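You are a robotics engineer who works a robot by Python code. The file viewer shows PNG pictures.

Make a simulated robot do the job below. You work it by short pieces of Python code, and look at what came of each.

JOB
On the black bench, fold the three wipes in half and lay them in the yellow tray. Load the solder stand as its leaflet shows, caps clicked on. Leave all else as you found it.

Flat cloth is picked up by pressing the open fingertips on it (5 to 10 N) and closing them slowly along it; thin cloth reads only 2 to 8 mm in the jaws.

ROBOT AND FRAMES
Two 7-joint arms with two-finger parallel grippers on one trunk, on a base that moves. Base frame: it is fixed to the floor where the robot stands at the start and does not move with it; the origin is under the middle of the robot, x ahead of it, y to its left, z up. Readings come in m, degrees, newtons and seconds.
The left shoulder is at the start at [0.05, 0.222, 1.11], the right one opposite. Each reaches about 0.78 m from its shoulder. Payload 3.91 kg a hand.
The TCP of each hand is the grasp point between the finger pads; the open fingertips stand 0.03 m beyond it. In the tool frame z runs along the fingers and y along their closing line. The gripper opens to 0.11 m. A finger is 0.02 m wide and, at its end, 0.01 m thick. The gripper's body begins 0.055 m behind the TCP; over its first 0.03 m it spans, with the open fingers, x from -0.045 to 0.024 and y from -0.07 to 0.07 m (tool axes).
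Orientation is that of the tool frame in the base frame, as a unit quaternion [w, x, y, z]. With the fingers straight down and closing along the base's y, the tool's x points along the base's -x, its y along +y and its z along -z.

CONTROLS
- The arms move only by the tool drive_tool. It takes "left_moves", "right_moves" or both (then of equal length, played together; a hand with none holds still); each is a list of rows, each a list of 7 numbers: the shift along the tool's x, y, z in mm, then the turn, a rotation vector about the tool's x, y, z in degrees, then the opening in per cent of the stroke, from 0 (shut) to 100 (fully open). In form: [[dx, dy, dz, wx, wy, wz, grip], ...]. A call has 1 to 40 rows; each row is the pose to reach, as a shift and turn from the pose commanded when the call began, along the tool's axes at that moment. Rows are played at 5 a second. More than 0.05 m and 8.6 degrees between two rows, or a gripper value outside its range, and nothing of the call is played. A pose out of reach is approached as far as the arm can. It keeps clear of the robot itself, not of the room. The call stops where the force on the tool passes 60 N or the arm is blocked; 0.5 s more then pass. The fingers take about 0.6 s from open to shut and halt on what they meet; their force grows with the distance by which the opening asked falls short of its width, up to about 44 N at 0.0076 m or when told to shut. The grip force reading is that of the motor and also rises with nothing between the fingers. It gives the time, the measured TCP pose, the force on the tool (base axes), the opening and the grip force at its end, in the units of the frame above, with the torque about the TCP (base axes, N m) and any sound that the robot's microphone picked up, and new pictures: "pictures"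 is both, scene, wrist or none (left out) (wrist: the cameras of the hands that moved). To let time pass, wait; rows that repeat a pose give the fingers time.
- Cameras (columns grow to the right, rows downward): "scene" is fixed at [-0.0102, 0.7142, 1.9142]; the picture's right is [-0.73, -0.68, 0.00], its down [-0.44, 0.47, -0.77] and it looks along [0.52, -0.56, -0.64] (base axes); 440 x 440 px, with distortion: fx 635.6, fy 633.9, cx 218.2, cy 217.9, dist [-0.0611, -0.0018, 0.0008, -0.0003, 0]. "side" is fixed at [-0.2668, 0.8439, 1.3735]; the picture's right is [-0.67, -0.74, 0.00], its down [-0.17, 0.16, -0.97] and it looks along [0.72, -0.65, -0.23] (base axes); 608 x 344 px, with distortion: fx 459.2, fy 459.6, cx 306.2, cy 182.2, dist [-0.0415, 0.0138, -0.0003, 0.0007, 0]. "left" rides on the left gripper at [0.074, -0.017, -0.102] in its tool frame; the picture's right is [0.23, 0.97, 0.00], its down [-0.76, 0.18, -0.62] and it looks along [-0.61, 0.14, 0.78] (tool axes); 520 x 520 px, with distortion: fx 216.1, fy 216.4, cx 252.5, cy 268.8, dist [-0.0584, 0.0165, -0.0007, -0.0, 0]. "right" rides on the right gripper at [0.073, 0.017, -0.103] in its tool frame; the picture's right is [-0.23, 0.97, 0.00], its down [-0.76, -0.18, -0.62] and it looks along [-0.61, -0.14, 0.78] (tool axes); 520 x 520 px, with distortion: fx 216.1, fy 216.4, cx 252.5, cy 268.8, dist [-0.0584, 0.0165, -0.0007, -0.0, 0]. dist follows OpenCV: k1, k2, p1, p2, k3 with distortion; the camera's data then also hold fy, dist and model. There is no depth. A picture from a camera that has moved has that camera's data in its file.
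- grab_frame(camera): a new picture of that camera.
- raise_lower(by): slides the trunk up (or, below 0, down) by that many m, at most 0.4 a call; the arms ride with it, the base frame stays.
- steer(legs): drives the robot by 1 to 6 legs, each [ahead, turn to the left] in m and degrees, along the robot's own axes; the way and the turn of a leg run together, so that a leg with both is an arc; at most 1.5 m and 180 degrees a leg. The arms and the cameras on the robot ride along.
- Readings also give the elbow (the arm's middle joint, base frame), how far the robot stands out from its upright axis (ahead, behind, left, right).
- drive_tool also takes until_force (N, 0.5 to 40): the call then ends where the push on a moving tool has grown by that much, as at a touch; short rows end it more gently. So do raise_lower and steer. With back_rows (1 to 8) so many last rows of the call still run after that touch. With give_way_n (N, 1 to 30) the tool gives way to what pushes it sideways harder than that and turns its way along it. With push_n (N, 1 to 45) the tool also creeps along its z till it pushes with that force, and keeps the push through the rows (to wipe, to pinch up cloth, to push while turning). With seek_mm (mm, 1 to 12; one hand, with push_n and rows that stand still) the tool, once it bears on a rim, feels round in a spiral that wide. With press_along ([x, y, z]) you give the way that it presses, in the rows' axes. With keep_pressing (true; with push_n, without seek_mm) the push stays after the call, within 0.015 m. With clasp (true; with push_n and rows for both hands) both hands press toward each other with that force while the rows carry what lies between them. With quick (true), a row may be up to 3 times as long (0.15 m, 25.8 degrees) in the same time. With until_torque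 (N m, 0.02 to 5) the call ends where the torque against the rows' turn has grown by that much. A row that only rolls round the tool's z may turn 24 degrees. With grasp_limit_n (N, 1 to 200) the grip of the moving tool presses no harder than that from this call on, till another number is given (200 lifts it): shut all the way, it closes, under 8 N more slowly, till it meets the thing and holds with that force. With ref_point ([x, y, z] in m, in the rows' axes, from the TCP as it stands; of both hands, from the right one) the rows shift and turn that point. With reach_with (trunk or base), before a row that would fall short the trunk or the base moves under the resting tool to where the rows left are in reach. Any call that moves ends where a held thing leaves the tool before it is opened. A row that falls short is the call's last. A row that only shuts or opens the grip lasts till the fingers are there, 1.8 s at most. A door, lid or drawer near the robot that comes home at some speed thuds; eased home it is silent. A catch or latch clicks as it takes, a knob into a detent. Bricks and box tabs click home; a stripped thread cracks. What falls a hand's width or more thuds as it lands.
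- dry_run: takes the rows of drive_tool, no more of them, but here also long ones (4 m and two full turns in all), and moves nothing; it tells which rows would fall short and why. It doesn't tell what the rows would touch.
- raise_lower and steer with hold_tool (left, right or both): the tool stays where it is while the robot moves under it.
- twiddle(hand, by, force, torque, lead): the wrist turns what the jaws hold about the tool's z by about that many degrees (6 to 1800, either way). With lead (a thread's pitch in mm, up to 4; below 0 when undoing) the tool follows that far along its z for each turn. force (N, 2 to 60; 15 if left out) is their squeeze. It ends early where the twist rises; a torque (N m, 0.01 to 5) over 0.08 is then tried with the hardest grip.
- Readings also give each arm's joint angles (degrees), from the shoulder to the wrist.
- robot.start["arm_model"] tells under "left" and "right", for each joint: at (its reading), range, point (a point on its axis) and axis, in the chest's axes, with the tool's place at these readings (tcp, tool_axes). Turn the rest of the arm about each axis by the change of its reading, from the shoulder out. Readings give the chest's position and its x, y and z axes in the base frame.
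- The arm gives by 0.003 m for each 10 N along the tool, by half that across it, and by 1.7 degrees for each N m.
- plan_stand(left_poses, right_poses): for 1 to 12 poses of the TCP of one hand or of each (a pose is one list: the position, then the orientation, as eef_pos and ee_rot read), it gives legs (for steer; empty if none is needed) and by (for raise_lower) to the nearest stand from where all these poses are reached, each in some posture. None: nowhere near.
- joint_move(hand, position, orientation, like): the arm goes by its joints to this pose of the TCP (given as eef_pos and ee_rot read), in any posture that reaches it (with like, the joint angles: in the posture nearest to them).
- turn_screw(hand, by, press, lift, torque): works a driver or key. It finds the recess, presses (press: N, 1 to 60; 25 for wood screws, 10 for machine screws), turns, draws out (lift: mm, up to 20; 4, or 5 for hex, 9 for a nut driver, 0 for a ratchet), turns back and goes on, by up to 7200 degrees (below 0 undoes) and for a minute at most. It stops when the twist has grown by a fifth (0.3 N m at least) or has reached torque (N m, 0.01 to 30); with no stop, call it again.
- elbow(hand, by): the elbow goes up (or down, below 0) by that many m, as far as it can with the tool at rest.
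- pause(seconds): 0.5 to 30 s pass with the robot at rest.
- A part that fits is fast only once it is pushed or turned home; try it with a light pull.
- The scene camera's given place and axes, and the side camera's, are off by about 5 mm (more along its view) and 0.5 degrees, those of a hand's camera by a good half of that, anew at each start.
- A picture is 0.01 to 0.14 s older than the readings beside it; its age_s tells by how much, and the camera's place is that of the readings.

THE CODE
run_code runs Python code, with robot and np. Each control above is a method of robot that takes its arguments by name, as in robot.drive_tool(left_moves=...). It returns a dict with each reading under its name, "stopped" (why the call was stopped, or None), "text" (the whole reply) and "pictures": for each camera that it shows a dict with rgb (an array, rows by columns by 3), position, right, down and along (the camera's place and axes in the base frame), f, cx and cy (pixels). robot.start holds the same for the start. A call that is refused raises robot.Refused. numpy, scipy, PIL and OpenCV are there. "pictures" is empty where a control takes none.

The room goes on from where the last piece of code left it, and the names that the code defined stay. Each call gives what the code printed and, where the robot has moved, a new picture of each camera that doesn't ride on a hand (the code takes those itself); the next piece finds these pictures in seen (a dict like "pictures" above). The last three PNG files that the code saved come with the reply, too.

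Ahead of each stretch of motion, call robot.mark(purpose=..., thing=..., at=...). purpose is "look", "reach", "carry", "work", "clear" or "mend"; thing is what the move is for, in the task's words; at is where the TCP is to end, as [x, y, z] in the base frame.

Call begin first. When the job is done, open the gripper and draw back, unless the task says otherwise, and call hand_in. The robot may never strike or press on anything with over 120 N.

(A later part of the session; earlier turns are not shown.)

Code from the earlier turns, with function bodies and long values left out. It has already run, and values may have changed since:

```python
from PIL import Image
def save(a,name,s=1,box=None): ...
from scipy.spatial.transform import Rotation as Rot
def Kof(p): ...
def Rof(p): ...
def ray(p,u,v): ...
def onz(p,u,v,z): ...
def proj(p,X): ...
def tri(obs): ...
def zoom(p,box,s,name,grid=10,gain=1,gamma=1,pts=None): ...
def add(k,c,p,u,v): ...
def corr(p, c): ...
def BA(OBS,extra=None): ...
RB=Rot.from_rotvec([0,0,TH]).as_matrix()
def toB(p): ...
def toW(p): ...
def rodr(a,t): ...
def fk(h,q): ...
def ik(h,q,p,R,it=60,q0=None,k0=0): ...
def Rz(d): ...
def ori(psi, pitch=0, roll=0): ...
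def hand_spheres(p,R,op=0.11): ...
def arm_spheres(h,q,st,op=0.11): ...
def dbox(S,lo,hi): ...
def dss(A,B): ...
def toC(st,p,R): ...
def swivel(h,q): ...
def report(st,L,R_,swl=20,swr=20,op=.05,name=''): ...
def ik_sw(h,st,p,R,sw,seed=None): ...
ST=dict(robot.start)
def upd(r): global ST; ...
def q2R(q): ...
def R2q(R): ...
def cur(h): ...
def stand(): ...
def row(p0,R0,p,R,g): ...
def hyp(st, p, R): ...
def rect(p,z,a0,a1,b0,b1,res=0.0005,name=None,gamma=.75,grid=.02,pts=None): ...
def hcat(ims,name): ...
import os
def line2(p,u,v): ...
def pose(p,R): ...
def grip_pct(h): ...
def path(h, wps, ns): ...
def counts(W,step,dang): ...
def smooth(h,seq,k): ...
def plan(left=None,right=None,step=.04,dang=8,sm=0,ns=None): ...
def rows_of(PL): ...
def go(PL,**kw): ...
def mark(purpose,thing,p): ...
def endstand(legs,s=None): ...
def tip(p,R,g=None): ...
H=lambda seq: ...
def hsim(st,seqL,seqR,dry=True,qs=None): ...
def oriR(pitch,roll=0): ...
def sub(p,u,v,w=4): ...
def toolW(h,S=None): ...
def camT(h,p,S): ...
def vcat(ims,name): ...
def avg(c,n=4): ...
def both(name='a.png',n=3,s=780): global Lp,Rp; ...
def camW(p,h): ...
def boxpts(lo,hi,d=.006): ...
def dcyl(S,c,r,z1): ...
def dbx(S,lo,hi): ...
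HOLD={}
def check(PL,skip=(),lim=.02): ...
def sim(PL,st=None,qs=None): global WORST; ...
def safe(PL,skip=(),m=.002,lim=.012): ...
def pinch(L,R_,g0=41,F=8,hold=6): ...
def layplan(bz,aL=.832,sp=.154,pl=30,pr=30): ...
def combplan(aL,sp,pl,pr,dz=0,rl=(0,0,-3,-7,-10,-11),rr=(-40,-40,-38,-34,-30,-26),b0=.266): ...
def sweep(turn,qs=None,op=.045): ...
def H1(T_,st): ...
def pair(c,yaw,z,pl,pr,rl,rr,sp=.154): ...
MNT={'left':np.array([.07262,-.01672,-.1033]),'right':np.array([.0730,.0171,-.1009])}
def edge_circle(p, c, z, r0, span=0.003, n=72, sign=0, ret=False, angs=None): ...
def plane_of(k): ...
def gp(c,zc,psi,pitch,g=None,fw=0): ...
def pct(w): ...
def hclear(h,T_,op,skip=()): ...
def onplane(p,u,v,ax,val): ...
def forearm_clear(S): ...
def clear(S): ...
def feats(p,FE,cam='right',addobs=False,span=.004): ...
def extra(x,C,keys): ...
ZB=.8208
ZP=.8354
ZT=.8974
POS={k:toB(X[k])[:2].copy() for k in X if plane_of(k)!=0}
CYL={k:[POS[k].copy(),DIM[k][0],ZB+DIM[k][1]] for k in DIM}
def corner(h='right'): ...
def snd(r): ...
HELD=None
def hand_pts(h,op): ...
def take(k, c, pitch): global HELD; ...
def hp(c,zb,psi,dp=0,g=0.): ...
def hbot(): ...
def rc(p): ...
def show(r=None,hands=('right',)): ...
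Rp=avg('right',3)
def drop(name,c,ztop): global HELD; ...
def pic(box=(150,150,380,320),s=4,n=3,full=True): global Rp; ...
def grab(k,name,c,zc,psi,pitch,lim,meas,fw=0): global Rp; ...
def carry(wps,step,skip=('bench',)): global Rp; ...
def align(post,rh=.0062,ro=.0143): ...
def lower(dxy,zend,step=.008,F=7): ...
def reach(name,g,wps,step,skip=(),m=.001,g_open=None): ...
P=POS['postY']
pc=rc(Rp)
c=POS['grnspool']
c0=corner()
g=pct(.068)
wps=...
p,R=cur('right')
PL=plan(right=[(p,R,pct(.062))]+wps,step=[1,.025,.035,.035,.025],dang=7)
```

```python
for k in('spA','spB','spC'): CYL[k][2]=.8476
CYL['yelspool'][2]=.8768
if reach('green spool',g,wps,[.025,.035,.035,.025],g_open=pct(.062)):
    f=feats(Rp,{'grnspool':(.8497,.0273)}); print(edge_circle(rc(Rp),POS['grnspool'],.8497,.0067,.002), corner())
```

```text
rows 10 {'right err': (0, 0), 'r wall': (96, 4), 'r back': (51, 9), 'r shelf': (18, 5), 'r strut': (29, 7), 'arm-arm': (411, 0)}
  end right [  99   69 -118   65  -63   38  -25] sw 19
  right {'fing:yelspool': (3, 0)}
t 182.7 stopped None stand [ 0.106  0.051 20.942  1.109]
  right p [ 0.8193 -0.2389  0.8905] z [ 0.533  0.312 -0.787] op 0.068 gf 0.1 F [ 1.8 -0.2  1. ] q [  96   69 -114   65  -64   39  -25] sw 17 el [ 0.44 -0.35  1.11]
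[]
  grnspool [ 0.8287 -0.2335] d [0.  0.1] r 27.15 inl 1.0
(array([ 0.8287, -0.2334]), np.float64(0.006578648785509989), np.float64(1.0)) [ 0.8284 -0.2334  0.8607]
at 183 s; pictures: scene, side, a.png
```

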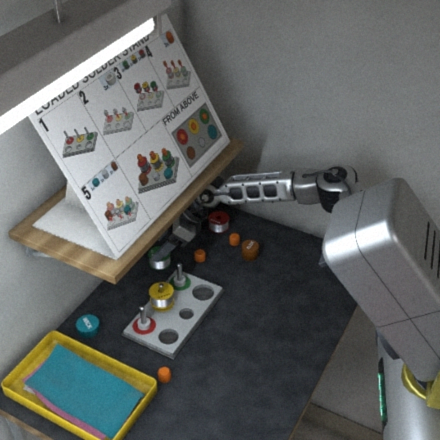

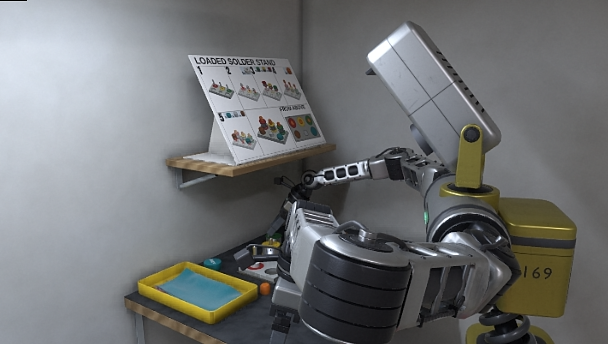

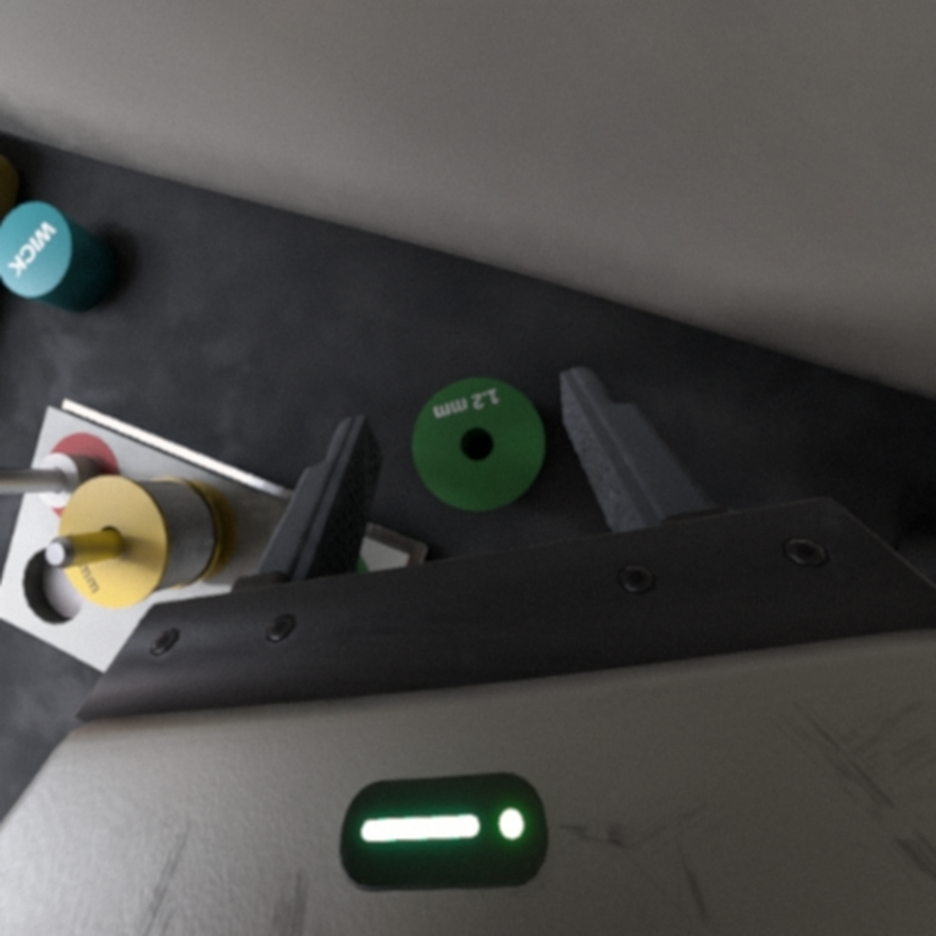

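```python
ok=grab('grnspool','green spool',f['grnspool'][0],.005,30,38,22,(.8497,.0067,.002),fw=-.0015)
print(ok); save(Rp['rgb'],'a.png',1.8)
if ok:
    P=POS['postG']
    for ps in (0,10,20,25,30,35): print(ps,hclear('right',hp(P,.8476,ps),.062,skip=('postG','spB','plate')))
    c=hbot()[:2]
    wps=[hp(c+[.0,0.001],.852,30,2),hp(c+[-.018,.012],.888,29,7),hp(P+[.036,-.016],ZT+.010,27,5),hp(P,ZT+.005,25)]
    PL=plan(right=wps,step=[.02,.03,.03,.02],dang=7,sm=1); print(safe(PL,skip=('bench',),m=.001,lim=.03))
```

```text
rows 3 {'right err': (0, 0), 'r wall': (115, 0), 'r back': (52, 0), 'r shelf': (44, 0), 'r strut': (49, 0), 'arm-arm': (410, 1)}
  end right [  90   68 -113   63  -61   34  -28] sw 20
  right {'fing:bench': (5, 2)}
[ 0.8271 -0.2346  0.8259] None []
t 185.6 stopped None stand [ 0.106  0.051 20.946  1.109]
  right p [ 0.8178 -0.2402  0.8554] z [ 0.538  0.302 -0.787] op 0.0534 gf 21.1 F [3.2 0.7 1.8] q [  92   68 -116   63  -60   33  -28] sw 21 el [ 0.45 -0.34  1.1 ]
[]
in hand (array([ 0.8286, -0.2331]), np.float64(0.006685831032541176), np.float64(1.0))
held grnspool bottom in tool [-11.1917  -0.9932  35.1862] top [ 6.7024 -0.8222 12.3657]
True
0 ('yelspool', 0)
10 ('yelspool', 2)
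20 ('yelspool', 6)
25 ('yelspool', 6)
30 ('yelspool', 8)
35 ('yelspool', 9)
rows 8 {'right err': (0, 0), 'r wall': (67, 7), 'r back': (68, 0), 'r shelf': (17, 6), 'r strut': (47, 2), 'arm-arm': (411, 0)}
  end right [ 113   84 -120  100  -99   46   16] sw 6
  right {'fing:postG': (7, 6), 'body:shelf': (17, 6), 'body:postG': (25, 0), 'fing:plate': (29, 0)}
True
at 186 s; pictures: scene, side, a.png
```

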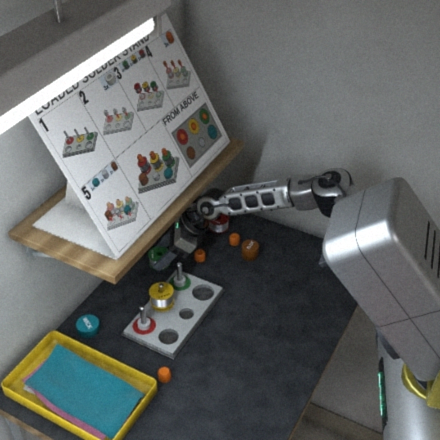

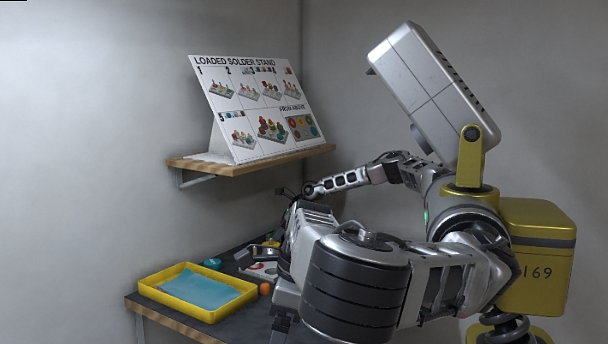

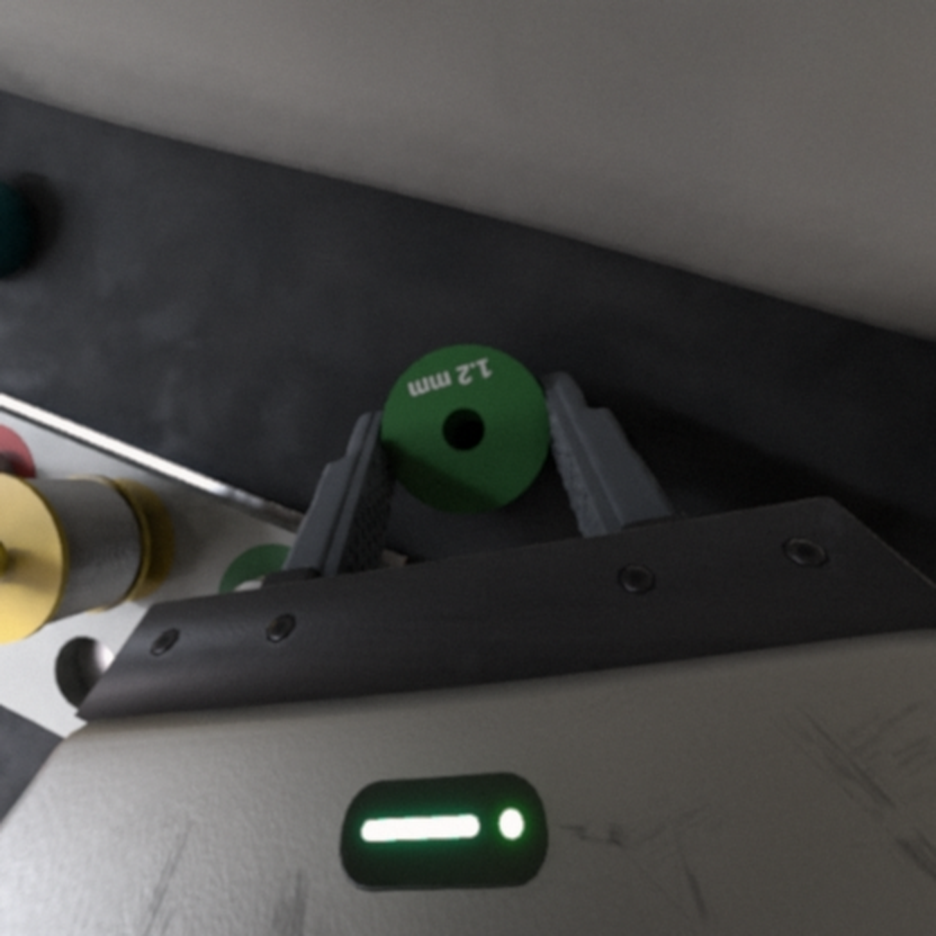

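```python
wps=[hp(c+[.0,0.001],.852,30,2),hp(c+[-.018,.012],.888,30,7),hp(P+[.036,-.016],ZT+.010,29,5),hp(P,ZT+.005,28)]
if carry(wps,[.02,.03,.03,.02]): align('postG',rh=.0067,ro=.0273)
```

```text
rows 8 {'right err': (0, 0), 'r wall': (67, 7), 'r back': (68, 0), 'r shelf': (16, 6), 'r strut': (46, 2), 'arm-arm': (411, 0)}
  end right [ 113   84 -119   99  -95   46   10] sw 6
  right {'fing:postG': (7, 6)}
t 187.8 stopped None stand [ 0.106  0.05  20.942  1.109]
  right p [ 0.7312 -0.192   0.9376] z [ 0.541  0.292 -0.789] op 0.0534 gf 22.0 F [ 2.3  0.7 -0.2] q [ 109   84 -115   99  -95   46   10] sw 5 el [ 0.38 -0.4   1.12]
bottom [ 0.742 -0.185  0.903] []
  post R [-0.1  0.2] 0.94
  post Y [-1.2  0.5] 0.82
  target post (array([ 0.7419, -0.1849]), np.float64(0.00411345135777973), np.float64(1.0))
  hole pred [ 0.7421 -0.1852  0.932 ] meas (array([ 0.7422, -0.1854]), np.float64(0.006860371624576759), np.float64(1.0)) (array([ 0.7424, -0.1853]), np.float64(0.026852897020385777), np.float64(0.9861111111111112)) up [ 0.0066 -0.0065  1.    ]
at 188 s; pictures: scene, side, a.png
```

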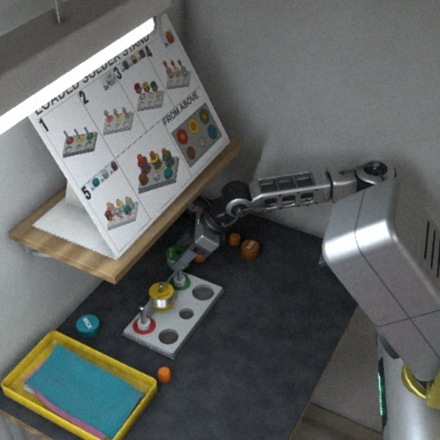

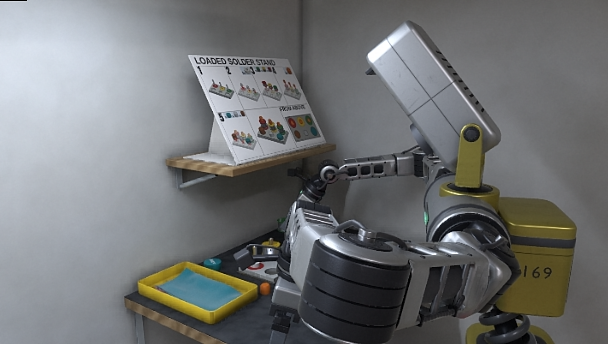

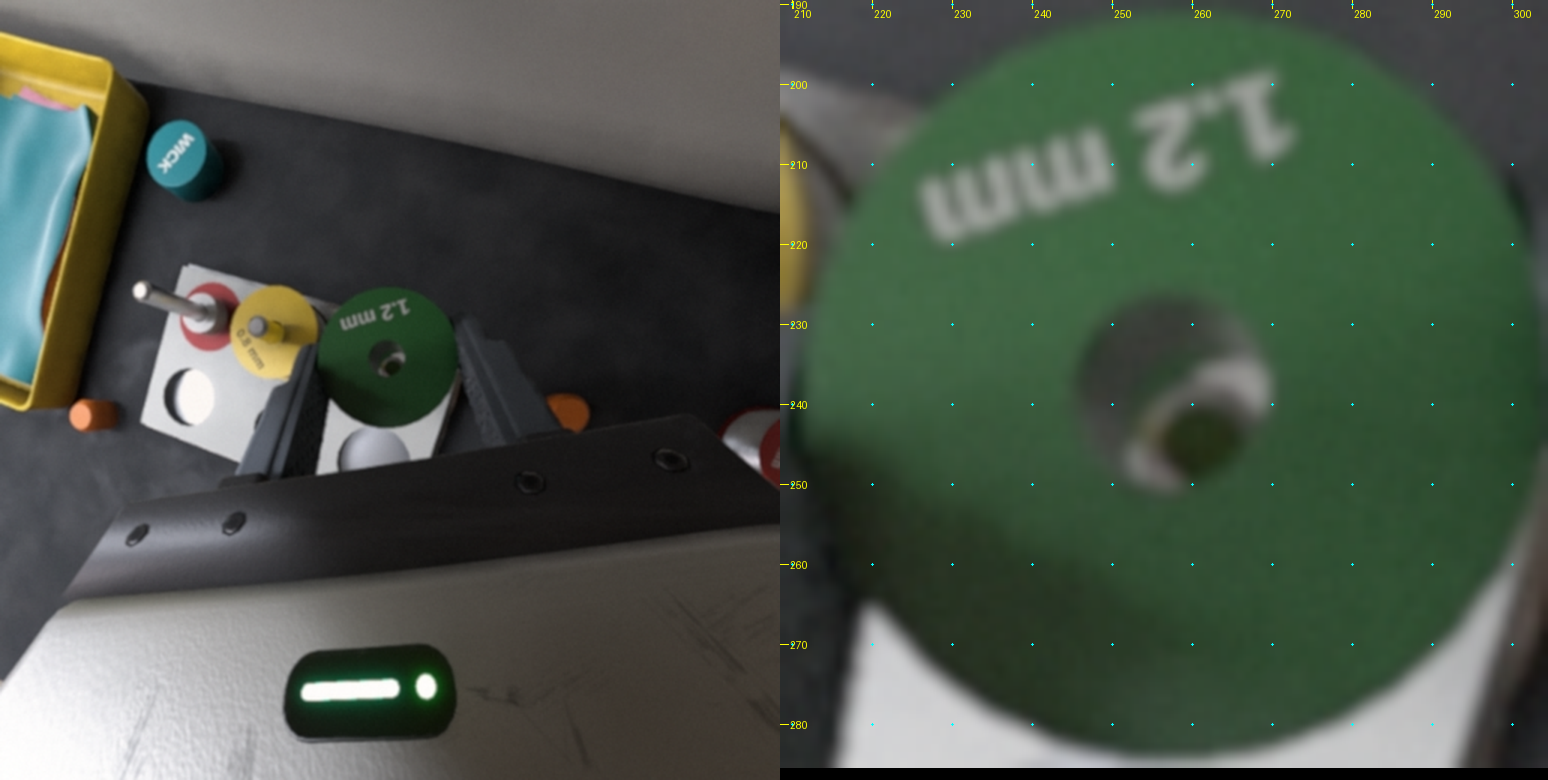

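```python
r=lower([-.0003,.0003],.8470,step=.010,F=7); pic()
if hbot()[2]<.8505:
    drop('green spool',POS['postG'],.8768)
    c=POS['redspool']; c0=corner(); g=pct(.068)
    wps=[gp(c0[:2]+[.000,-.002],.897,26,39,pct(.064)),gp([.742,-.225],.914,15,42,g),gp([.752,-.385],.900,-12,40,g),gp(c,ZB+.040,-20,38,g)]
    p,R=cur('right'); stp=[.025,.03,.045,.03]
    PL=plan(right=[(p,R,pct(.061))]+wps,step=[1]+stp,dang=7); PL['right']=PL['right'][:1]+smooth('right',PL['right'][1:],1)
    print(safe(PL,m=.001,lim=.025))
```

```text
t 190.4 stopped None stand [ 0.106  0.051 20.938  1.109]
  right p [ 0.7311 -0.1916  0.8834] z [ 0.545  0.292 -0.786] op 0.0534 gf 21.5 F [ 0.2 -0.   3.2] q [ 102   82 -117   97  -98   36   12] sw 12 el [ 0.39 -0.39  1.11]
bottom [ 0.742  -0.1846  0.8488] []
rows 11 {'right err': (0, 0), 'r wall': (46, 7), 'r back': (117, 10), 'r shelf': (26, 4), 'r strut': (94, 2), 'arm-arm': (420, 0)}
  end right [ 104   87 -118   76 -111   45   42] sw 12
  right {'fing:grnspool': (2, 1), 'fing:yelspool': (7, 0), 'fing:redspool': (13, 10), 'fing:postG': (13, 3), 'body:strutR1': (16, 6), 'fing:spB': (17, 0), 'fing:plate': (18, 0), 'body:strutR0': (20, 5), 'body:strutR2': (22, 6)}
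True
at 190 s; pictures: scene, side, a.png
```

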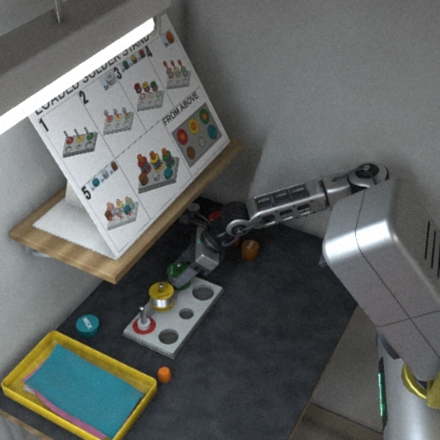

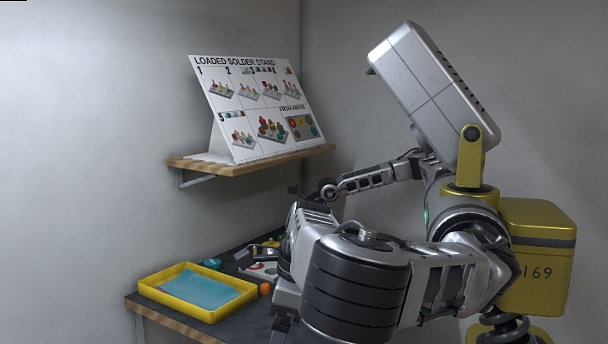

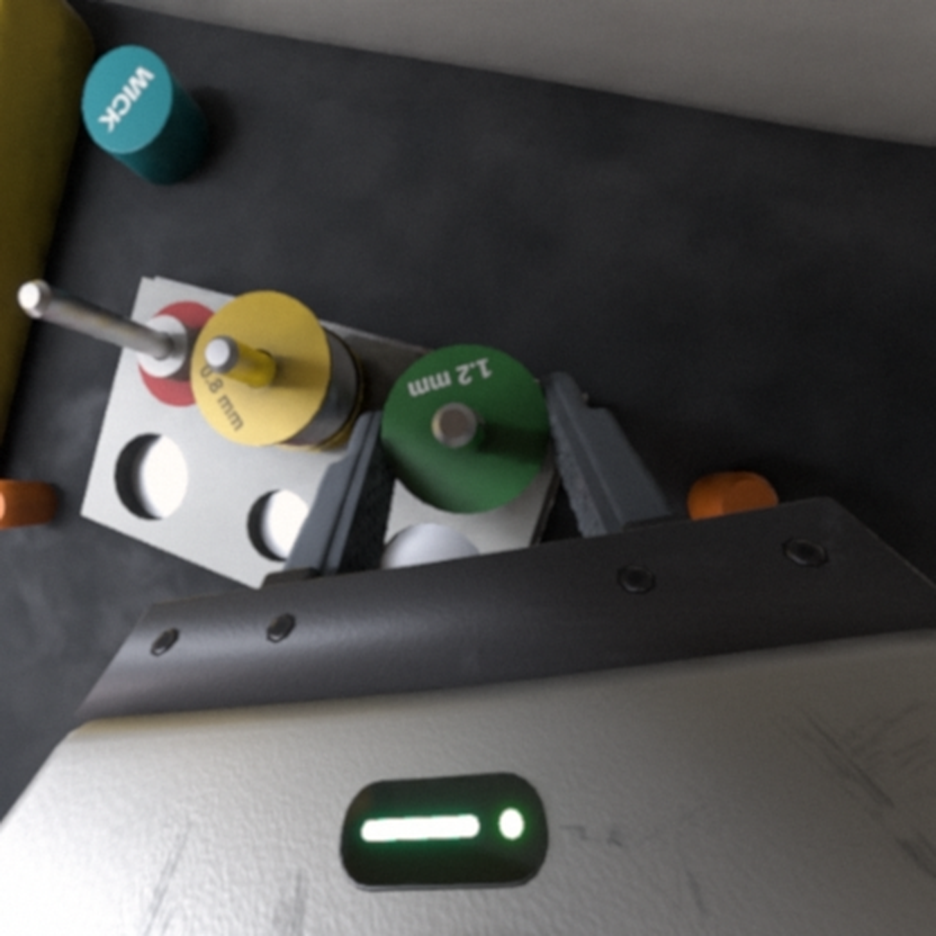

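```python
wps=[gp(c0[:2]+[.000,-.0005],.897,27,39,pct(.063)),gp([.738,-.225],.914,17,42,g),gp([.738,-.31],.893,0,42,g),gp([.758,-.405],.880,-16,39,g),gp(c,ZB+.040,-20,38,g)]
if reach('red spool',g,wps,[.025,.03,.045,.045,.03],g_open=pct(.061)):
    f=feats(Rp,{'redspool':(.8497,.0273),'tip':(.843,.0163)}); print(edge_circle(rc(Rp),POS['redspool'],.8497,.0067,.002), corner())
```

```text
rows 12 {'right err': (0, 0), 'r wall': (44, 7), 'r back': (117, 11), 'r shelf': (27, 4), 'r strut': (94, 2), 'arm-arm': (420, 0)}
  end right [ 104   87 -118   76 -111   45   42] sw 12
  right {'fing:grnspool': (2, 0), 'fing:yelspool': (7, 0)}
t 194.4 stopped None stand [ 0.106  0.051 20.942  1.109]
  right p [ 0.758  -0.4199  0.8885] z [ 0.57  -0.209 -0.795] op 0.0683 gf 0.1 F [2.9 0.5 1.7] q [  96   87 -111   76 -111   45   41] sw 12 el [ 0.37 -0.4   1.11]
[]
  redspool [ 0.7684 -0.4237] d [-0.   0.2] r 27.24 inl 1.0
  tip [ 0.8522 -0.4353] d [0.1 1.2] r 16.39 inl 1.0
(array([ 0.7684, -0.4235]), np.float64(0.006559416865382127), np.float64(1.0)) [ 0.7677 -0.4235  0.8586]
at 194 s; pictures: scene, side, a.png
```

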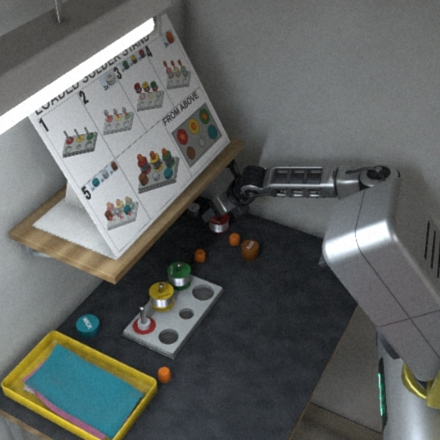

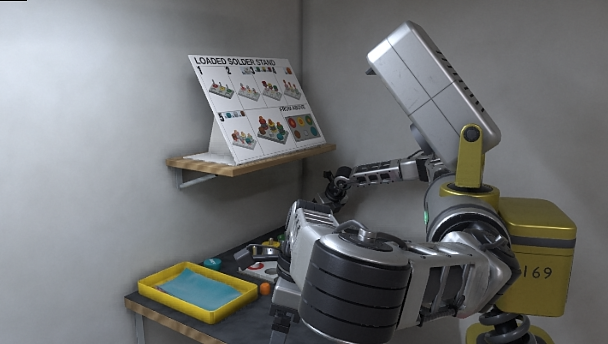

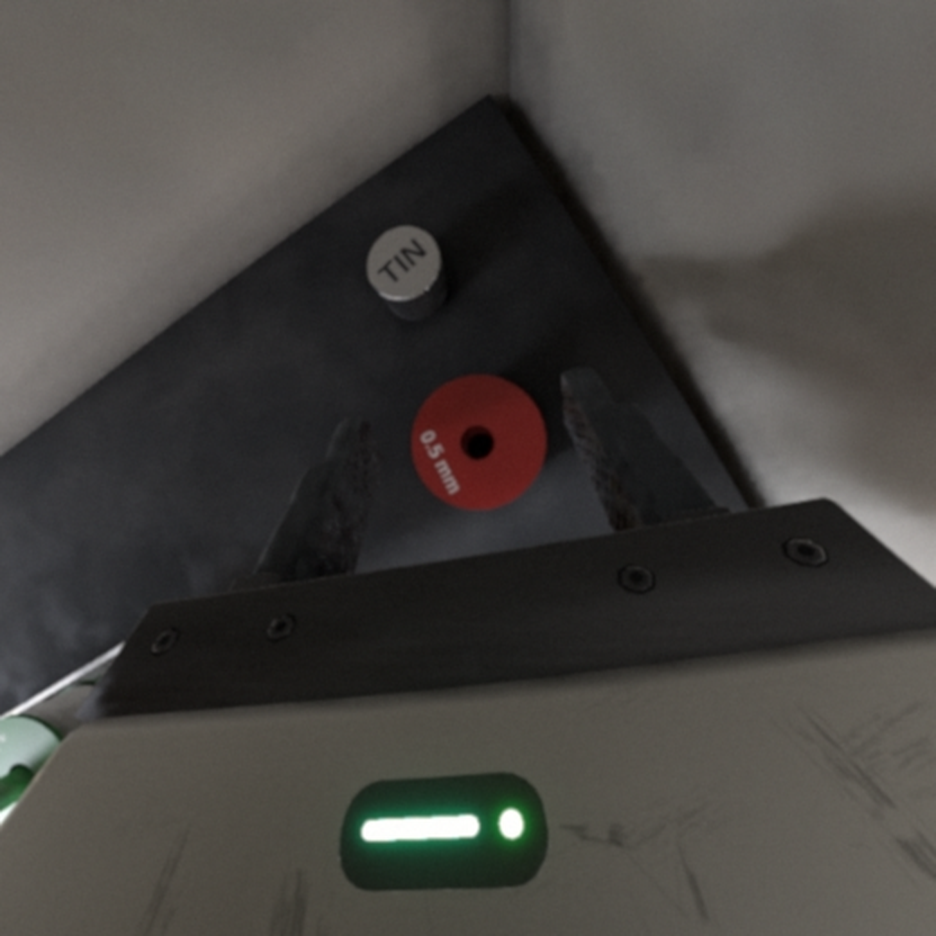

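```python
ok=grab('redspool','red spool',np.array([.7684,-.4236]),.005,-20,38,22,(.8497,.0067,.002),fw=-.0015)
print(ok); save(Rp['rgb'],'a.png',1.8)
if ok:
    P=POS['postR']
    for ps in (-35,-30,-25,-20,-10,0,20,40): print(ps,hclear('right',hp(P,.8476,ps),.061,skip=('postR','spA','plate')))
    c=hbot()[:2]
    wps=[hp(c+[-.002,0.002],.858,-20,2),hp([.725,-.32],.885,-20,6),hp([.715,-.235],ZT+.014,-20,6),hp([.722,-.10],ZT+.014,-20,5),hp(P,ZT+.005,-20)]
    stp=[.02,.045,.045,.045,.025]
    PL=plan(right=wps,step=stp,dang=7,sm=1); print(safe(PL,skip=('bench',),m=.001,lim=.03))
```

```text
rows 3 {'right err': (0, 0), 'r wall': (60, 0), 'r back': (118, 0), 'r shelf': (68, 0), 'r strut': (102, 0), 'arm-arm': (422, 2)}
  end right [  93   86 -114   74 -112   39   46] sw 17
  right {'fing:bench': (5, 2)}
[ 0.7673 -0.4239  0.8255] None []
t 197.3 stopped None stand [ 0.106  0.05  20.934  1.109]
  right p [ 0.7569 -0.4203  0.8557] z [ 0.582 -0.215 -0.784] op 0.0524 gf 22.7 F [ 3.  -1.9  1.6] q [  92   86 -113   75 -113   39   46] sw 17 el [ 0.38 -0.4   1.1 ]
[]
in hand (array([ 0.769 , -0.4227]), np.float64(0.006748527485379235), np.float64(1.0))
held redspool bottom in tool [-12.0893  -1.9399  34.9346] top [ 5.9109 -1.8519 12.1973]
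True
-35 ('yelspool', 7)
-30 ('yelspool', 5)
-25 ('yelspool', 4)
-20 ('yelspool', 3)
-10 ('yelspool', 0)
0 ('yelspool', -2)
20 ('yelspool', -4)
40 ('yelspool', 2)
rows 14 {'right err': (0, 0), 'r wall': (47, 3), 'r back': (130, 0), 'r shelf': (22, 7), 'r strut': (101, 13), 'arm-arm': (347, 13)}
  end right [  96   47 -102   98 -125   84   96] sw 8
  right {'fing:postR': (8, 12), 'fing:postY': (12, 11), 'fing:postG': (15, 7), 'body:shelf': (24, 9), 'fing:capC': (26, 2), 'fing:yelspool': (29, 12)}
True
at 197 s; pictures: scene, side, a.png
```

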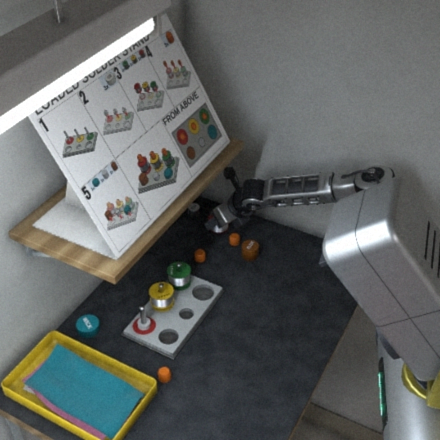

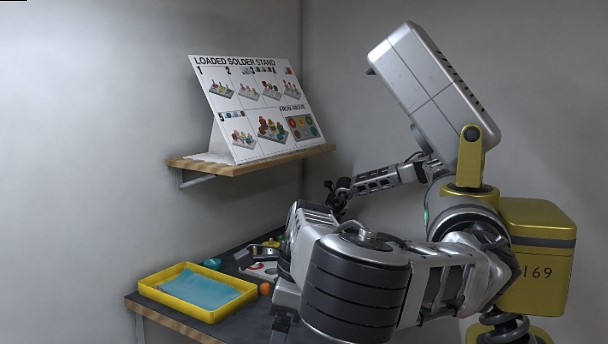

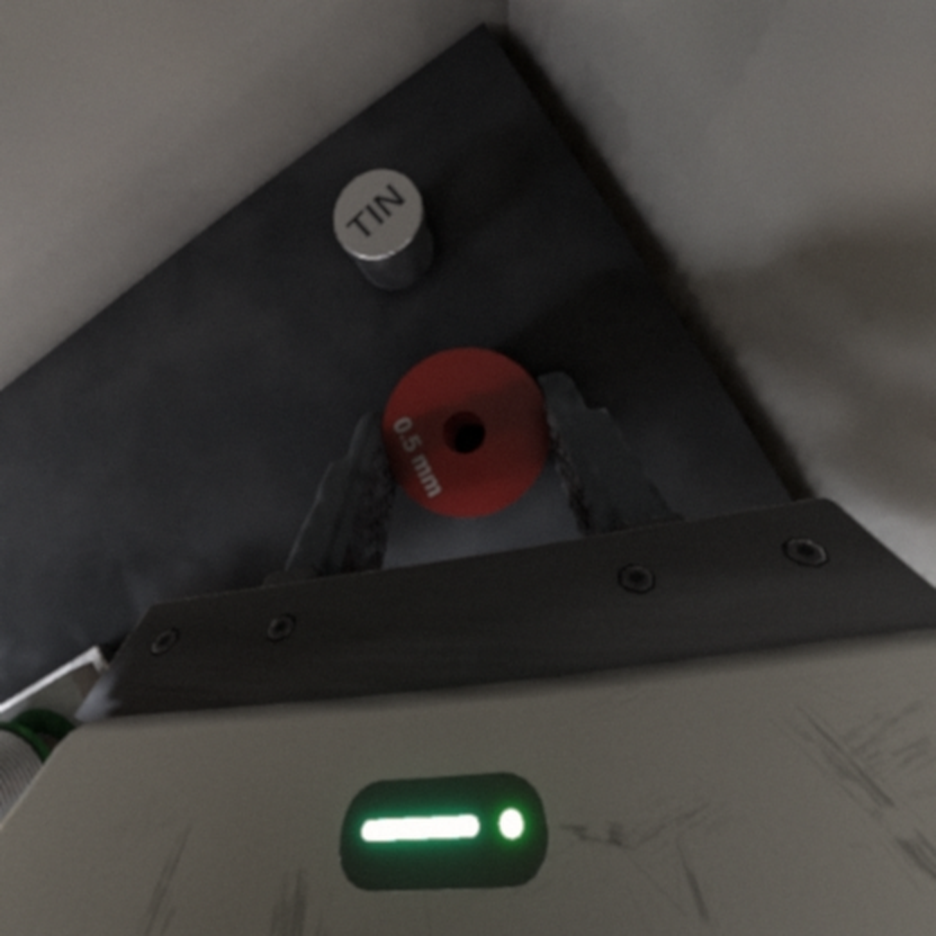

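```python
r=robot.grab_frame(camera='right'); print([k for k in r if k!='pictures'])
if 'right_eef_pos' in r: print(toB(r['right_eef_pos']),cur('right')[0])
print([j['range'] for j in robot.start['arm_model']['right']['joints']] if 'joints' in robot.start['arm_model']['right'] else robot.start['arm_model']['right'])
pp=r['pictures']['right']; p,R=cur('right')
print('cam in tool',R.T@(toB(pp['position'])-p))
```

```text
['stopped', 'text', 'taken']
{'at': [-27.24, 134.55, 45.19, 134.83, -55.28, 69.52, -114.1], 'range': [[-66.0, 170.0], [-23.0, 147.0], [-147.0, 147.0], [2.0, 144.0], [-164.0, 164.0], [-115.0, 115.0], [-172.0, 172.0]], 'point': [[0.05, -0.1578, 0.0], [0.05, -0.2222, 0.0], [0.0787, -0.2859, 0.0557], [0.1627, -0.4244, 0.1881], [0.2146, -0.3486, 0.1665], [0.2894, -0.1811, 0.0981], [0.2893, -0.1811, 0.0431]], 'axis': [[0.0, -1.0, 0.0], [-0.8891, 0.0, 0.4578], [0.3211, -0.7127, 0.6237], [-0.4008, 0.4944, 0.7713], [0.3821, 0.8554, -0.3497], [-0.9127, 0.4087, 0.0023], [-0.0021, 0.0011, -1.0]], 'slides': [False, False, False, False, False, False, False], 'tcp': [0.289, -0.1809, -0.0919], 'tool_axes': [[-1.0, 0.0004, 0.0021], [0.0004, 1.0, 0.0011], [-0.0021, 0.0011, -1.0]]}
cam in tool [ 0.0735  0.0168 -0.1008]
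at 197 s; pictures: none, as the robot has not moved
```

```python
print(MNT['right']); print(r['text'][:600]); print(pp.keys())
print('Rp cam in tool',R.T@(toB(Rp['position'])-p), (Rof(Rp)@RB@R).round(4), (Rof(pp)@RB@R).round(4))
```

```text
[ 0.073   0.0171 -0.1009]
taken
dict_keys(['position', 'right', 'down', 'along', 'f', 'cx', 'cy', 'fy', 'dist', 'model', 'age_s', 'rgb'])
Rp cam in tool [ 0.0735  0.0168 -0.1008] [[-0.2269  0.9739  0.0013]
 [-0.7614 -0.1765 -0.6238]
 [-0.6073 -0.1425  0.7816]] [[-0.2269  0.9739  0.0013]
 [-0.7614 -0.1765 -0.6238]
 [-0.6073 -0.1425  0.7816]]
at 197 s; pictures: none, as the robot has not moved
```

```python
HELD['bot'][1]=-.0010; HELD['top'][1]=-.0010
wps=[hp(c+[-.002,0.002],.858,-20,2),hp([.722,-.32],.886,-21,6),hp([.708,-.235],ZT+.015,-22,6),hp([.714,-.10],ZT+.016,-23,5),hp(P,ZT+.005,-24)]
if carry(wps,stp): align('postR',rh=.0067,ro=.0273)
```

```text
rows 15 {'right err': (0, 0), 'r wall': (46, 3), 'r back': (130, 0), 'r shelf': (20, 9), 'r strut': (93, 14), 'arm-arm': (343, 14)}
  end right [  96   45 -102   96 -125   86   99] sw 8
  right {'fing:postR': (8, 14)}
t 200.8 stopped None stand [ 0.106  0.051 20.942  1.109]
  right p [ 0.73   -0.0299  0.938 ] z [ 0.563 -0.247 -0.789] op 0.0524 gf 22.1 F [ 1.2  0.2 -0.6] q [  96   46 -102   96 -125   86   99] sw 8 el [ 0.51 -0.25  1.13]
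bottom [ 0.7414 -0.0337  0.903 ] []
  post Y [ 1.1 -1.1] 0.9
  post G [ 0.5 -0.9] 0.89
  target post (array([ 0.7421, -0.0342]), np.float64(0.00443040738623699), np.float64(1.0))
  hole pred [ 0.7416 -0.0339  0.932 ] meas (array([ 0.7417, -0.0332]), np.float64(0.007030490335985182), np.float64(1.0)) (array([ 0.7419, -0.0332]), np.float64(0.02690549538990854), np.float64(1.0)) up [ 0.0045 -0.0078  1.    ]
at 201 s; pictures: scene, side, a.png
```

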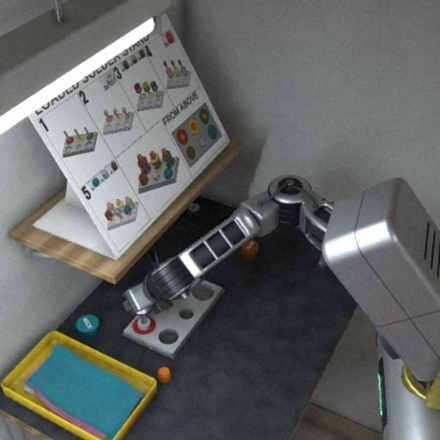

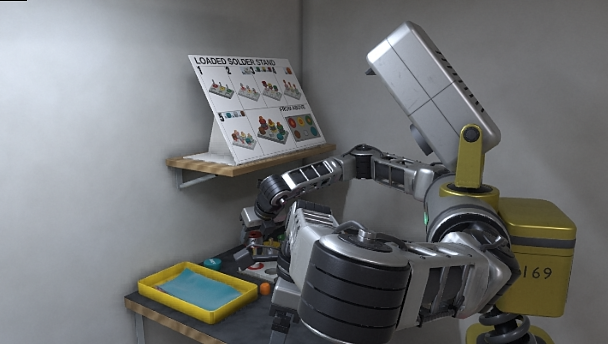

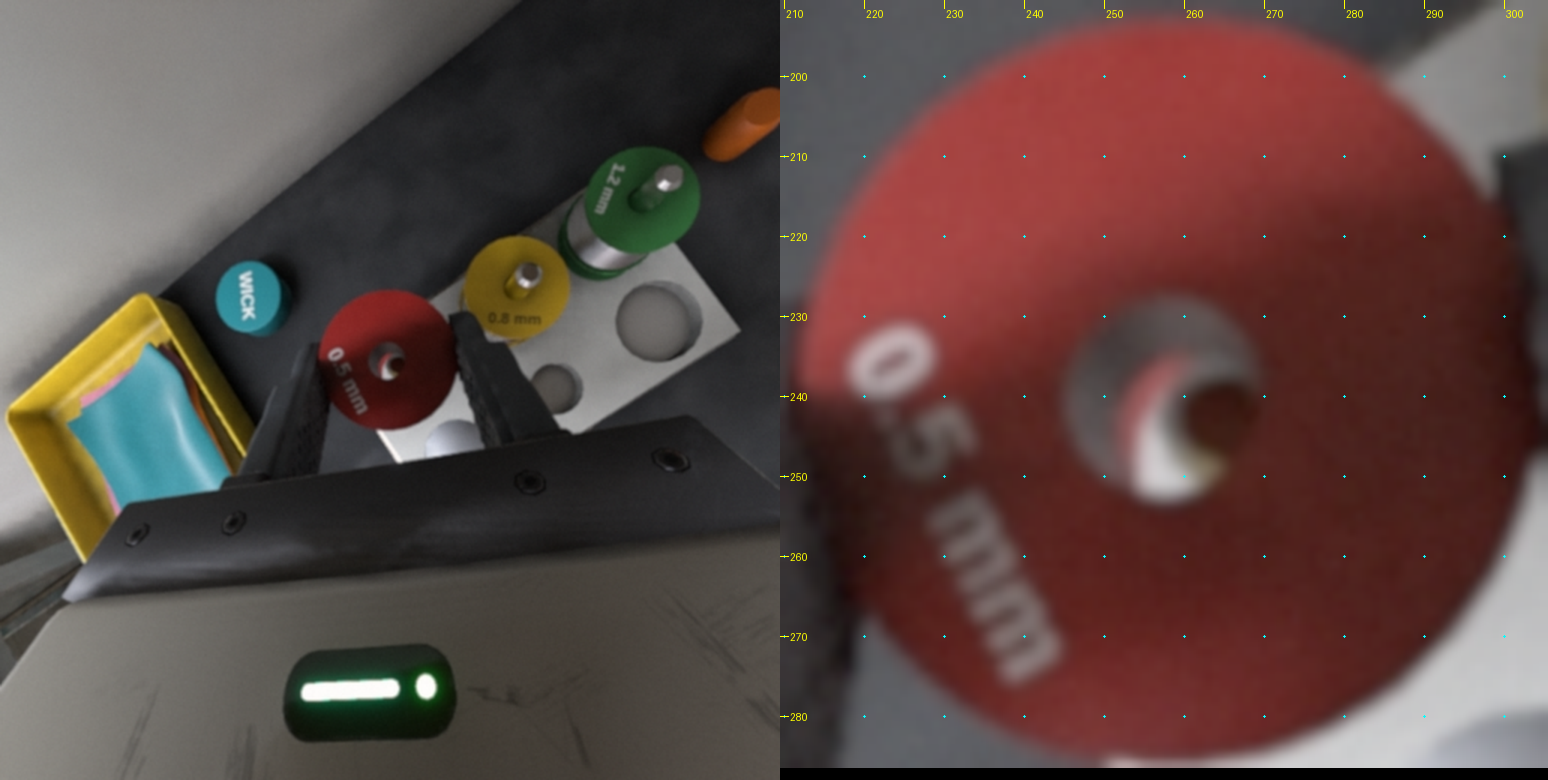

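```python
r=lower([.0004,-.0012],.8470,step=.010,F=7); pic()
if hbot()[2]<.8505:
    drop('red spool',POS['postR'],.8768)
    f=feats(Rp,{'capA':(.841,.010),'wick':(.843,.025),'capB':(.841,.010)})
    for pit in (15,25,38):
        print('pitch',pit,[(ps,hclear('right',gp(POS['capA'],ZB+.006,ps,pit),.036,skip=('capA','bench'))) for ps in (-20,0,15,30,45,60,75)])
```

```text
t 203.4 stopped None stand [ 0.106  0.05  20.942  1.109]
  right p [ 0.7315 -0.0319  0.8837] z [ 0.566 -0.249 -0.786] op 0.0524 gf 22.1 F [1.8 0.2 2.3] q [  90   45 -104   94 -130   82  102] sw 10 el [ 0.51 -0.24  1.1 ]
bottom [ 0.743  -0.0358  0.8488] []
  wick [0.8508 0.0255] d [1.9 0.6] r 24.93 inl 1.0
pitch 15 [(-20, ('rimR', -2)), (0, ('rimN', -2)), (15, ('rimR', -2)), (30, ('rimR', -2)), (45, ('rimR', -2)), (60, ('rimR', 3)), (75, ('rimR', 9))]
pitch 25 [(-20, ('rimR', -2)), (0, ('rimN', -2)), (15, ('rimR', -2)), (30, ('rimR', -2)), (45, ('rimR', -1)), (60, ('rimR', 4)), (75, ('rimR', 10))]
pitch 38 [(-20, ('rimR', -2)), (0, ('rimN', -2)), (15, ('rimN', -1)), (30, ('rimR', -1)), (45, ('rimR', 0)), (60, ('rimR', 7)), (75, ('rimR', 12))]
at 203 s; pictures: scene, side, a.png
```

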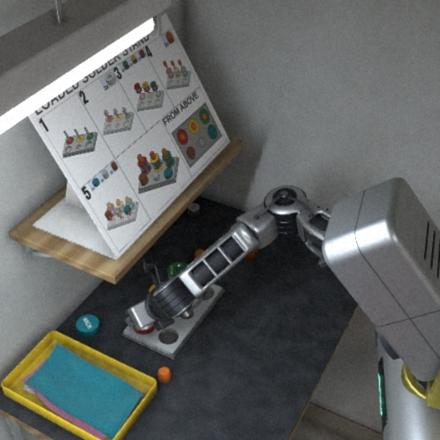

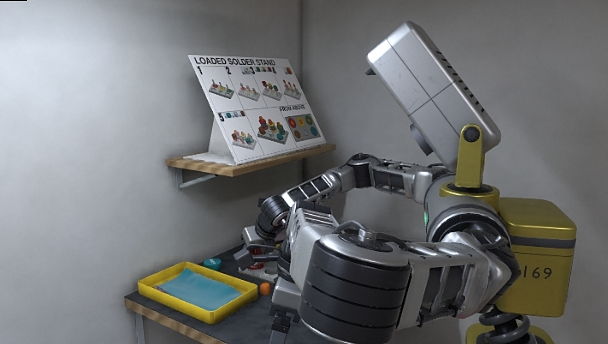

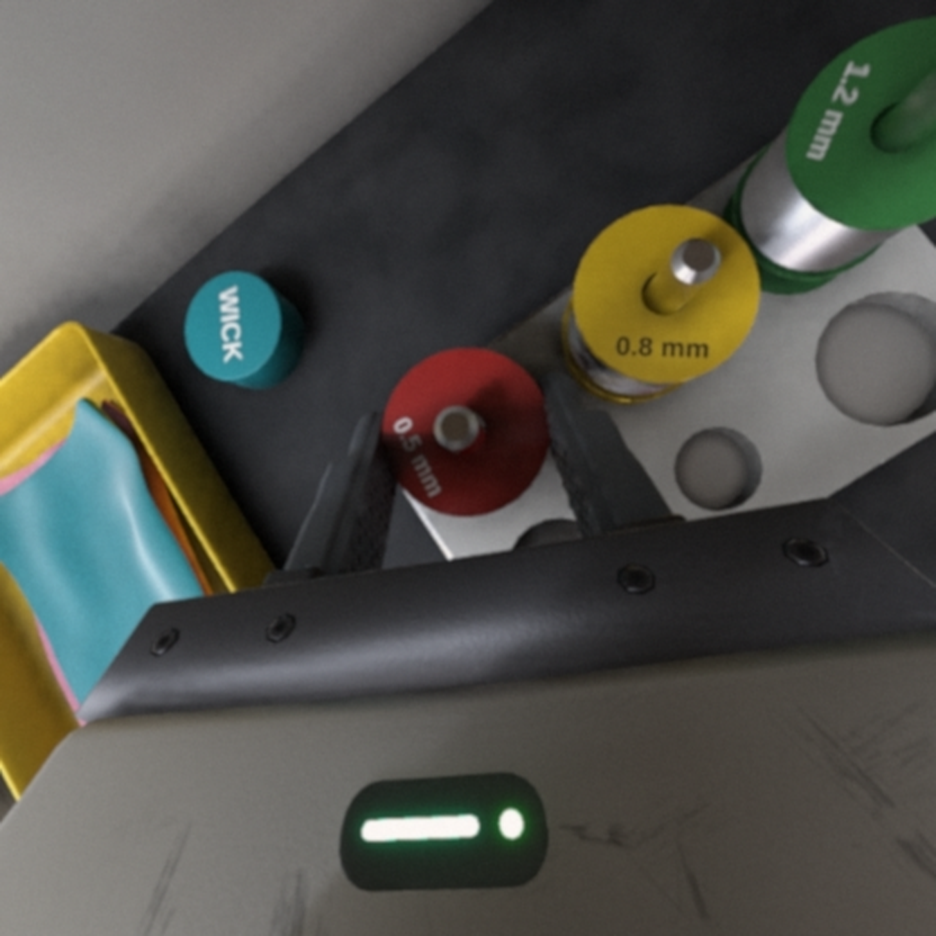

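```python
st=stand(); q0=np.radians(ST['right_joint angles'])
def ev(T_,q=None,op=.025):
    q=q0 if q is None else q
    p,R=cur('right')
    for t in np.linspace(0,1,8)[1:]:
        Ri=R@Rot.from_rotvec(Rot.from_matrix(R.T@T_[1]).as_rotvec()*t).as_matrix()
        q,e=ik('right',q,*toC(st,p+(T_[0]-p)*t,Ri))
    S=arm_spheres('right',q,st,op)[0]
    return {k:round(v*1000) for k,v in clear(S).items()},round(e*1000),np.degrees(q).round().astype(int)
for post in ('postR','postY','postG'):
  for pit in (10,20,28,38):
    for ps in (10,35):
        T_=gp(POS[post],ZT+.005+.006,ps,pit)
        print(post,pit,ps,hclear('right',T_,.025,skip=(post,'bench','redspool','yelspool','grnspool','postR','postY','postG')),*ev(T_))
```

```text
postR 10 10 ('shelf', -36) {'wall': 218, 'back': 73, 'shelf': -36, 'strut': 87} 0 [ 96  45 -96  74 -92  82  40]
postR 10 35 ('shelf', -36) {'wall': 214, 'back': 84, 'shelf': -37, 'strut': 96} 0 [ 96  46 -97  73 -87  79  13]
postR 20 10 ('shelf', -28) {'wall': 190, 'back': 100, 'shelf': -28, 'strut': 106} 0 [  97   51  -98   86 -101   74   48]
postR 20 35 ('shelf', -28) {'wall': 179, 'back': 107, 'shelf': -28, 'strut': 126} 0 [ 97  54 -98  85 -92  68  18]
postR 28 10 ('shelf', -9) {'wall': 173, 'back': 123, 'shelf': -9, 'strut': 124} 0 [  97   55 -100   95 -109   68   56]
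postR 28 35 ('shelf', -16) {'wall': 155, 'back': 126, 'shelf': -16, 'strut': 137} 0 [  97   59 -100   92  -96   59   22]
postR 38 10 ('shelf', 28) {'wall': 156, 'back': 152, 'shelf': 28, 'strut': 149} 0 [  97   59 -103  104 -123   63   66]
postR 38 35 ('shelf', 13) {'wall': 131, 'back': 148, 'shelf': 13, 'strut': 144} 0 [  98   65 -104  100 -105   48   28]
postY 10 10 ('shelf', -36) {'wall': 170, 'back': 73, 'shelf': -36, 'strut': 108} 0 [ 97  56 -97  77 -91  81  33]
postY 10 35 ('shelf', -36) {'wall': 167, 'back': 84, 'shelf': -36, 'strut': 101} 0 [ 98  56 -98  76 -86  79   5]
postY 20 10 ('shelf', -28) {'wall': 142, 'back': 100, 'shelf': -28, 'strut': 119} 0 [ 98  62 -99  89 -99  72  40]
postY 20 35 ('shelf', -28) {'wall': 135, 'back': 107, 'shelf': -28, 'strut': 99} 0 [  98   64 -100   86  -89   68    8]
postY 28 10 ('shelf', -9) {'wall': 125, 'back': 123, 'shelf': -9, 'strut': 130} 0 [  98   67 -101   97 -107   66   46]
postY 28 35 ('shelf', -16) {'wall': 114, 'back': 126, 'shelf': -16, 'strut': 101} 0 [  98   69 -101   93  -92   59   11]
postY 38 10 ('shelf', 28) {'wall': 107, 'back': 152, 'shelf': 28, 'strut': 147} 0 [  98   71 -104  106 -120   59   56]
postY 38 35 ('shelf', 13) {'wall': 92, 'back': 148, 'shelf': 13, 'strut': 108} 0 [  99   76 -104  100  -97   47   14]
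postG 10 10 ('shelf', -36) {'wall': 133, 'back': 73, 'shelf': -36, 'strut': 60} 0 [ 98  64 -99  77 -90  80  23]
postG 10 35 ('shelf', -36) {'wall': 132, 'back': 84, 'shelf': -36, 'strut': 51} 0 [  99   65 -100   75  -85   79   -4]
postG 20 10 ('shelf', -28) {'wall': 107, 'back': 100, 'shelf': -28, 'strut': 72} 0 [  99   71 -100   88  -97   71   29]
postG 20 35 ('shelf', -28) {'wall': 104, 'back': 107, 'shelf': -28, 'strut': 47} 0 [  99   72 -100   84  -86   69   -3]
postG 28 10 ('shelf', -9) {'wall': 90, 'back': 123, 'shelf': -9, 'strut': 86} 0 [  99   76 -102   96 -103   64   35]
postG 28 35 ('shelf', -16) {'wall': 85, 'back': 126, 'shelf': -16, 'strut': 55} 0 [  99   78 -102   90  -87   60   -3]
postG 38 10 ('shelf', 28) {'wall': 73, 'back': 152, 'shelf': 28, 'strut': 110} 0 [  99   82 -104  105 -115   54   43]
postG 38 35 ('shelf', 13) {'wall': 67, 'back': 148, 'shelf': 13, 'strut': 76} 0 [  99   84 -104   96  -87   47   -3]
at 203 s; pictures: none, as the robot has not moved
```

```python
c=POS['capA']; c0=corner(); g=pct(.037); u=Rz(-24)[:2,0]
wps=[gp(c0[:2]-.036*u,.876,-22,38,pct(.062)),gp([.668,.008],.890,18,38,pct(.048)),gp(c+[.002,-.010],.880,56,38,g),gp(c,ZB+.036,70,38,g)]
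if reach('cap',g,wps,[.022,.03,.03,.02],g_open=pct(.060)):
    pc=rc(Rp); print(edge_circle(pc,c,.841,.010,.003),edge_circle(pc,c,.839,.0125,.002), corner())
    m=proj(pc,toW([*c,.841]))[0].round().astype(int); a_=Image.open('a.png').copy().resize((780,780)); zoom(Rp,(m[0]-32,m[1]-32,m[0]+32,m[1]+32),12,'t.png',gamma=.8); hcat([a_,Image.open('t.png').copy()],'a.png'); os.remove('t.png')
```

```text
rows 17 {'right err': (0, 0), 'r wall': (135, 13), 'r back': (144, 0), 'r shelf': (48, 8), 'r strut': (113, 0), 'arm-arm': (313, 3)}
  end right [  94   62 -109  109  -92   37   -3] sw 11
  right {'fing:redspool': (1, 0), 'fing:yelspool': (3, 0)}
NOT RUN: every row is in reach
at 203 s; pictures: scene, side
```

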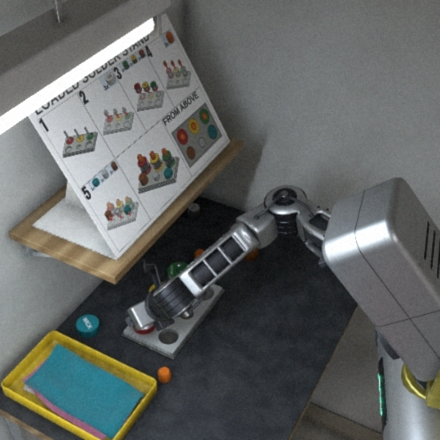

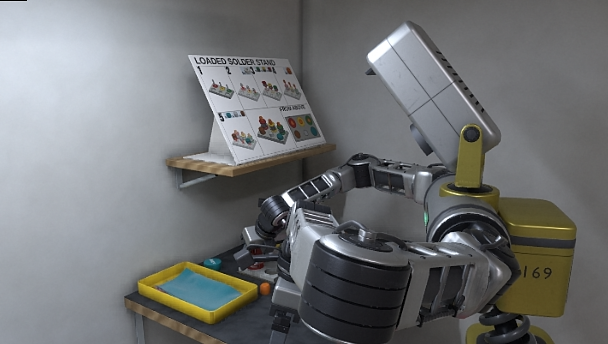

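```python
CYL['redspool'][0]=np.array([.7428,-.0355])
def capview(c,z=.841):
    pc=rc(Rp); o=edge_circle(pc,c,z,.010,.003); print(o,edge_circle(pc,c,z-.002,.0125,.002), corner())
    m=proj(pc,toW([*c,z]))[0].round().astype(int); a_=Image.fromarray(Rp['rgb']).resize((780,780),Image.LANCZOS); zoom(Rp,(m[0]-32,m[1]-32,m[0]+32,m[1]+32),12,'t.png',gamma=.8); hcat([a_,Image.open('t.png').copy()],'a.png'); os.remove('t.png'); return o
if reach('cap',g,wps,[.022,.03,.03,.02],g_open=pct(.060),m=.0005): o=capview(c)
```

```text
rows 17 {'right err': (0, 0), 'r wall': (135, 13), 'r back': (144, 0), 'r shelf': (48, 8), 'r strut': (113, 0), 'arm-arm': (313, 3)}
  end right [  94   62 -109  109  -92   37   -3] sw 11
  right {'fing:redspool': (1, 0), 'fing:yelspool': (3, 0)}
t 207.5 stopped None stand [ 0.106  0.051 20.942  1.111]
  right p [0.6307 0.0405 0.886 ] z [ 0.21   0.578 -0.789] op 0.0371 gf 0.1 F [0.9 0.6 0.4] q [  94   62 -109  109  -92   36   -3] sw 11 el [ 0.47 -0.32  1.11]
[]
(array([0.6347, 0.0503]), np.float64(0.01016646177021114), np.float64(0.8888888888888888)) (array([0.6339, 0.0517]), np.float64(0.011486079761651013), np.float64(0.7916666666666666)) [0.6342 0.0504 0.8562]
at 207 s; pictures: scene, side, a.png
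```

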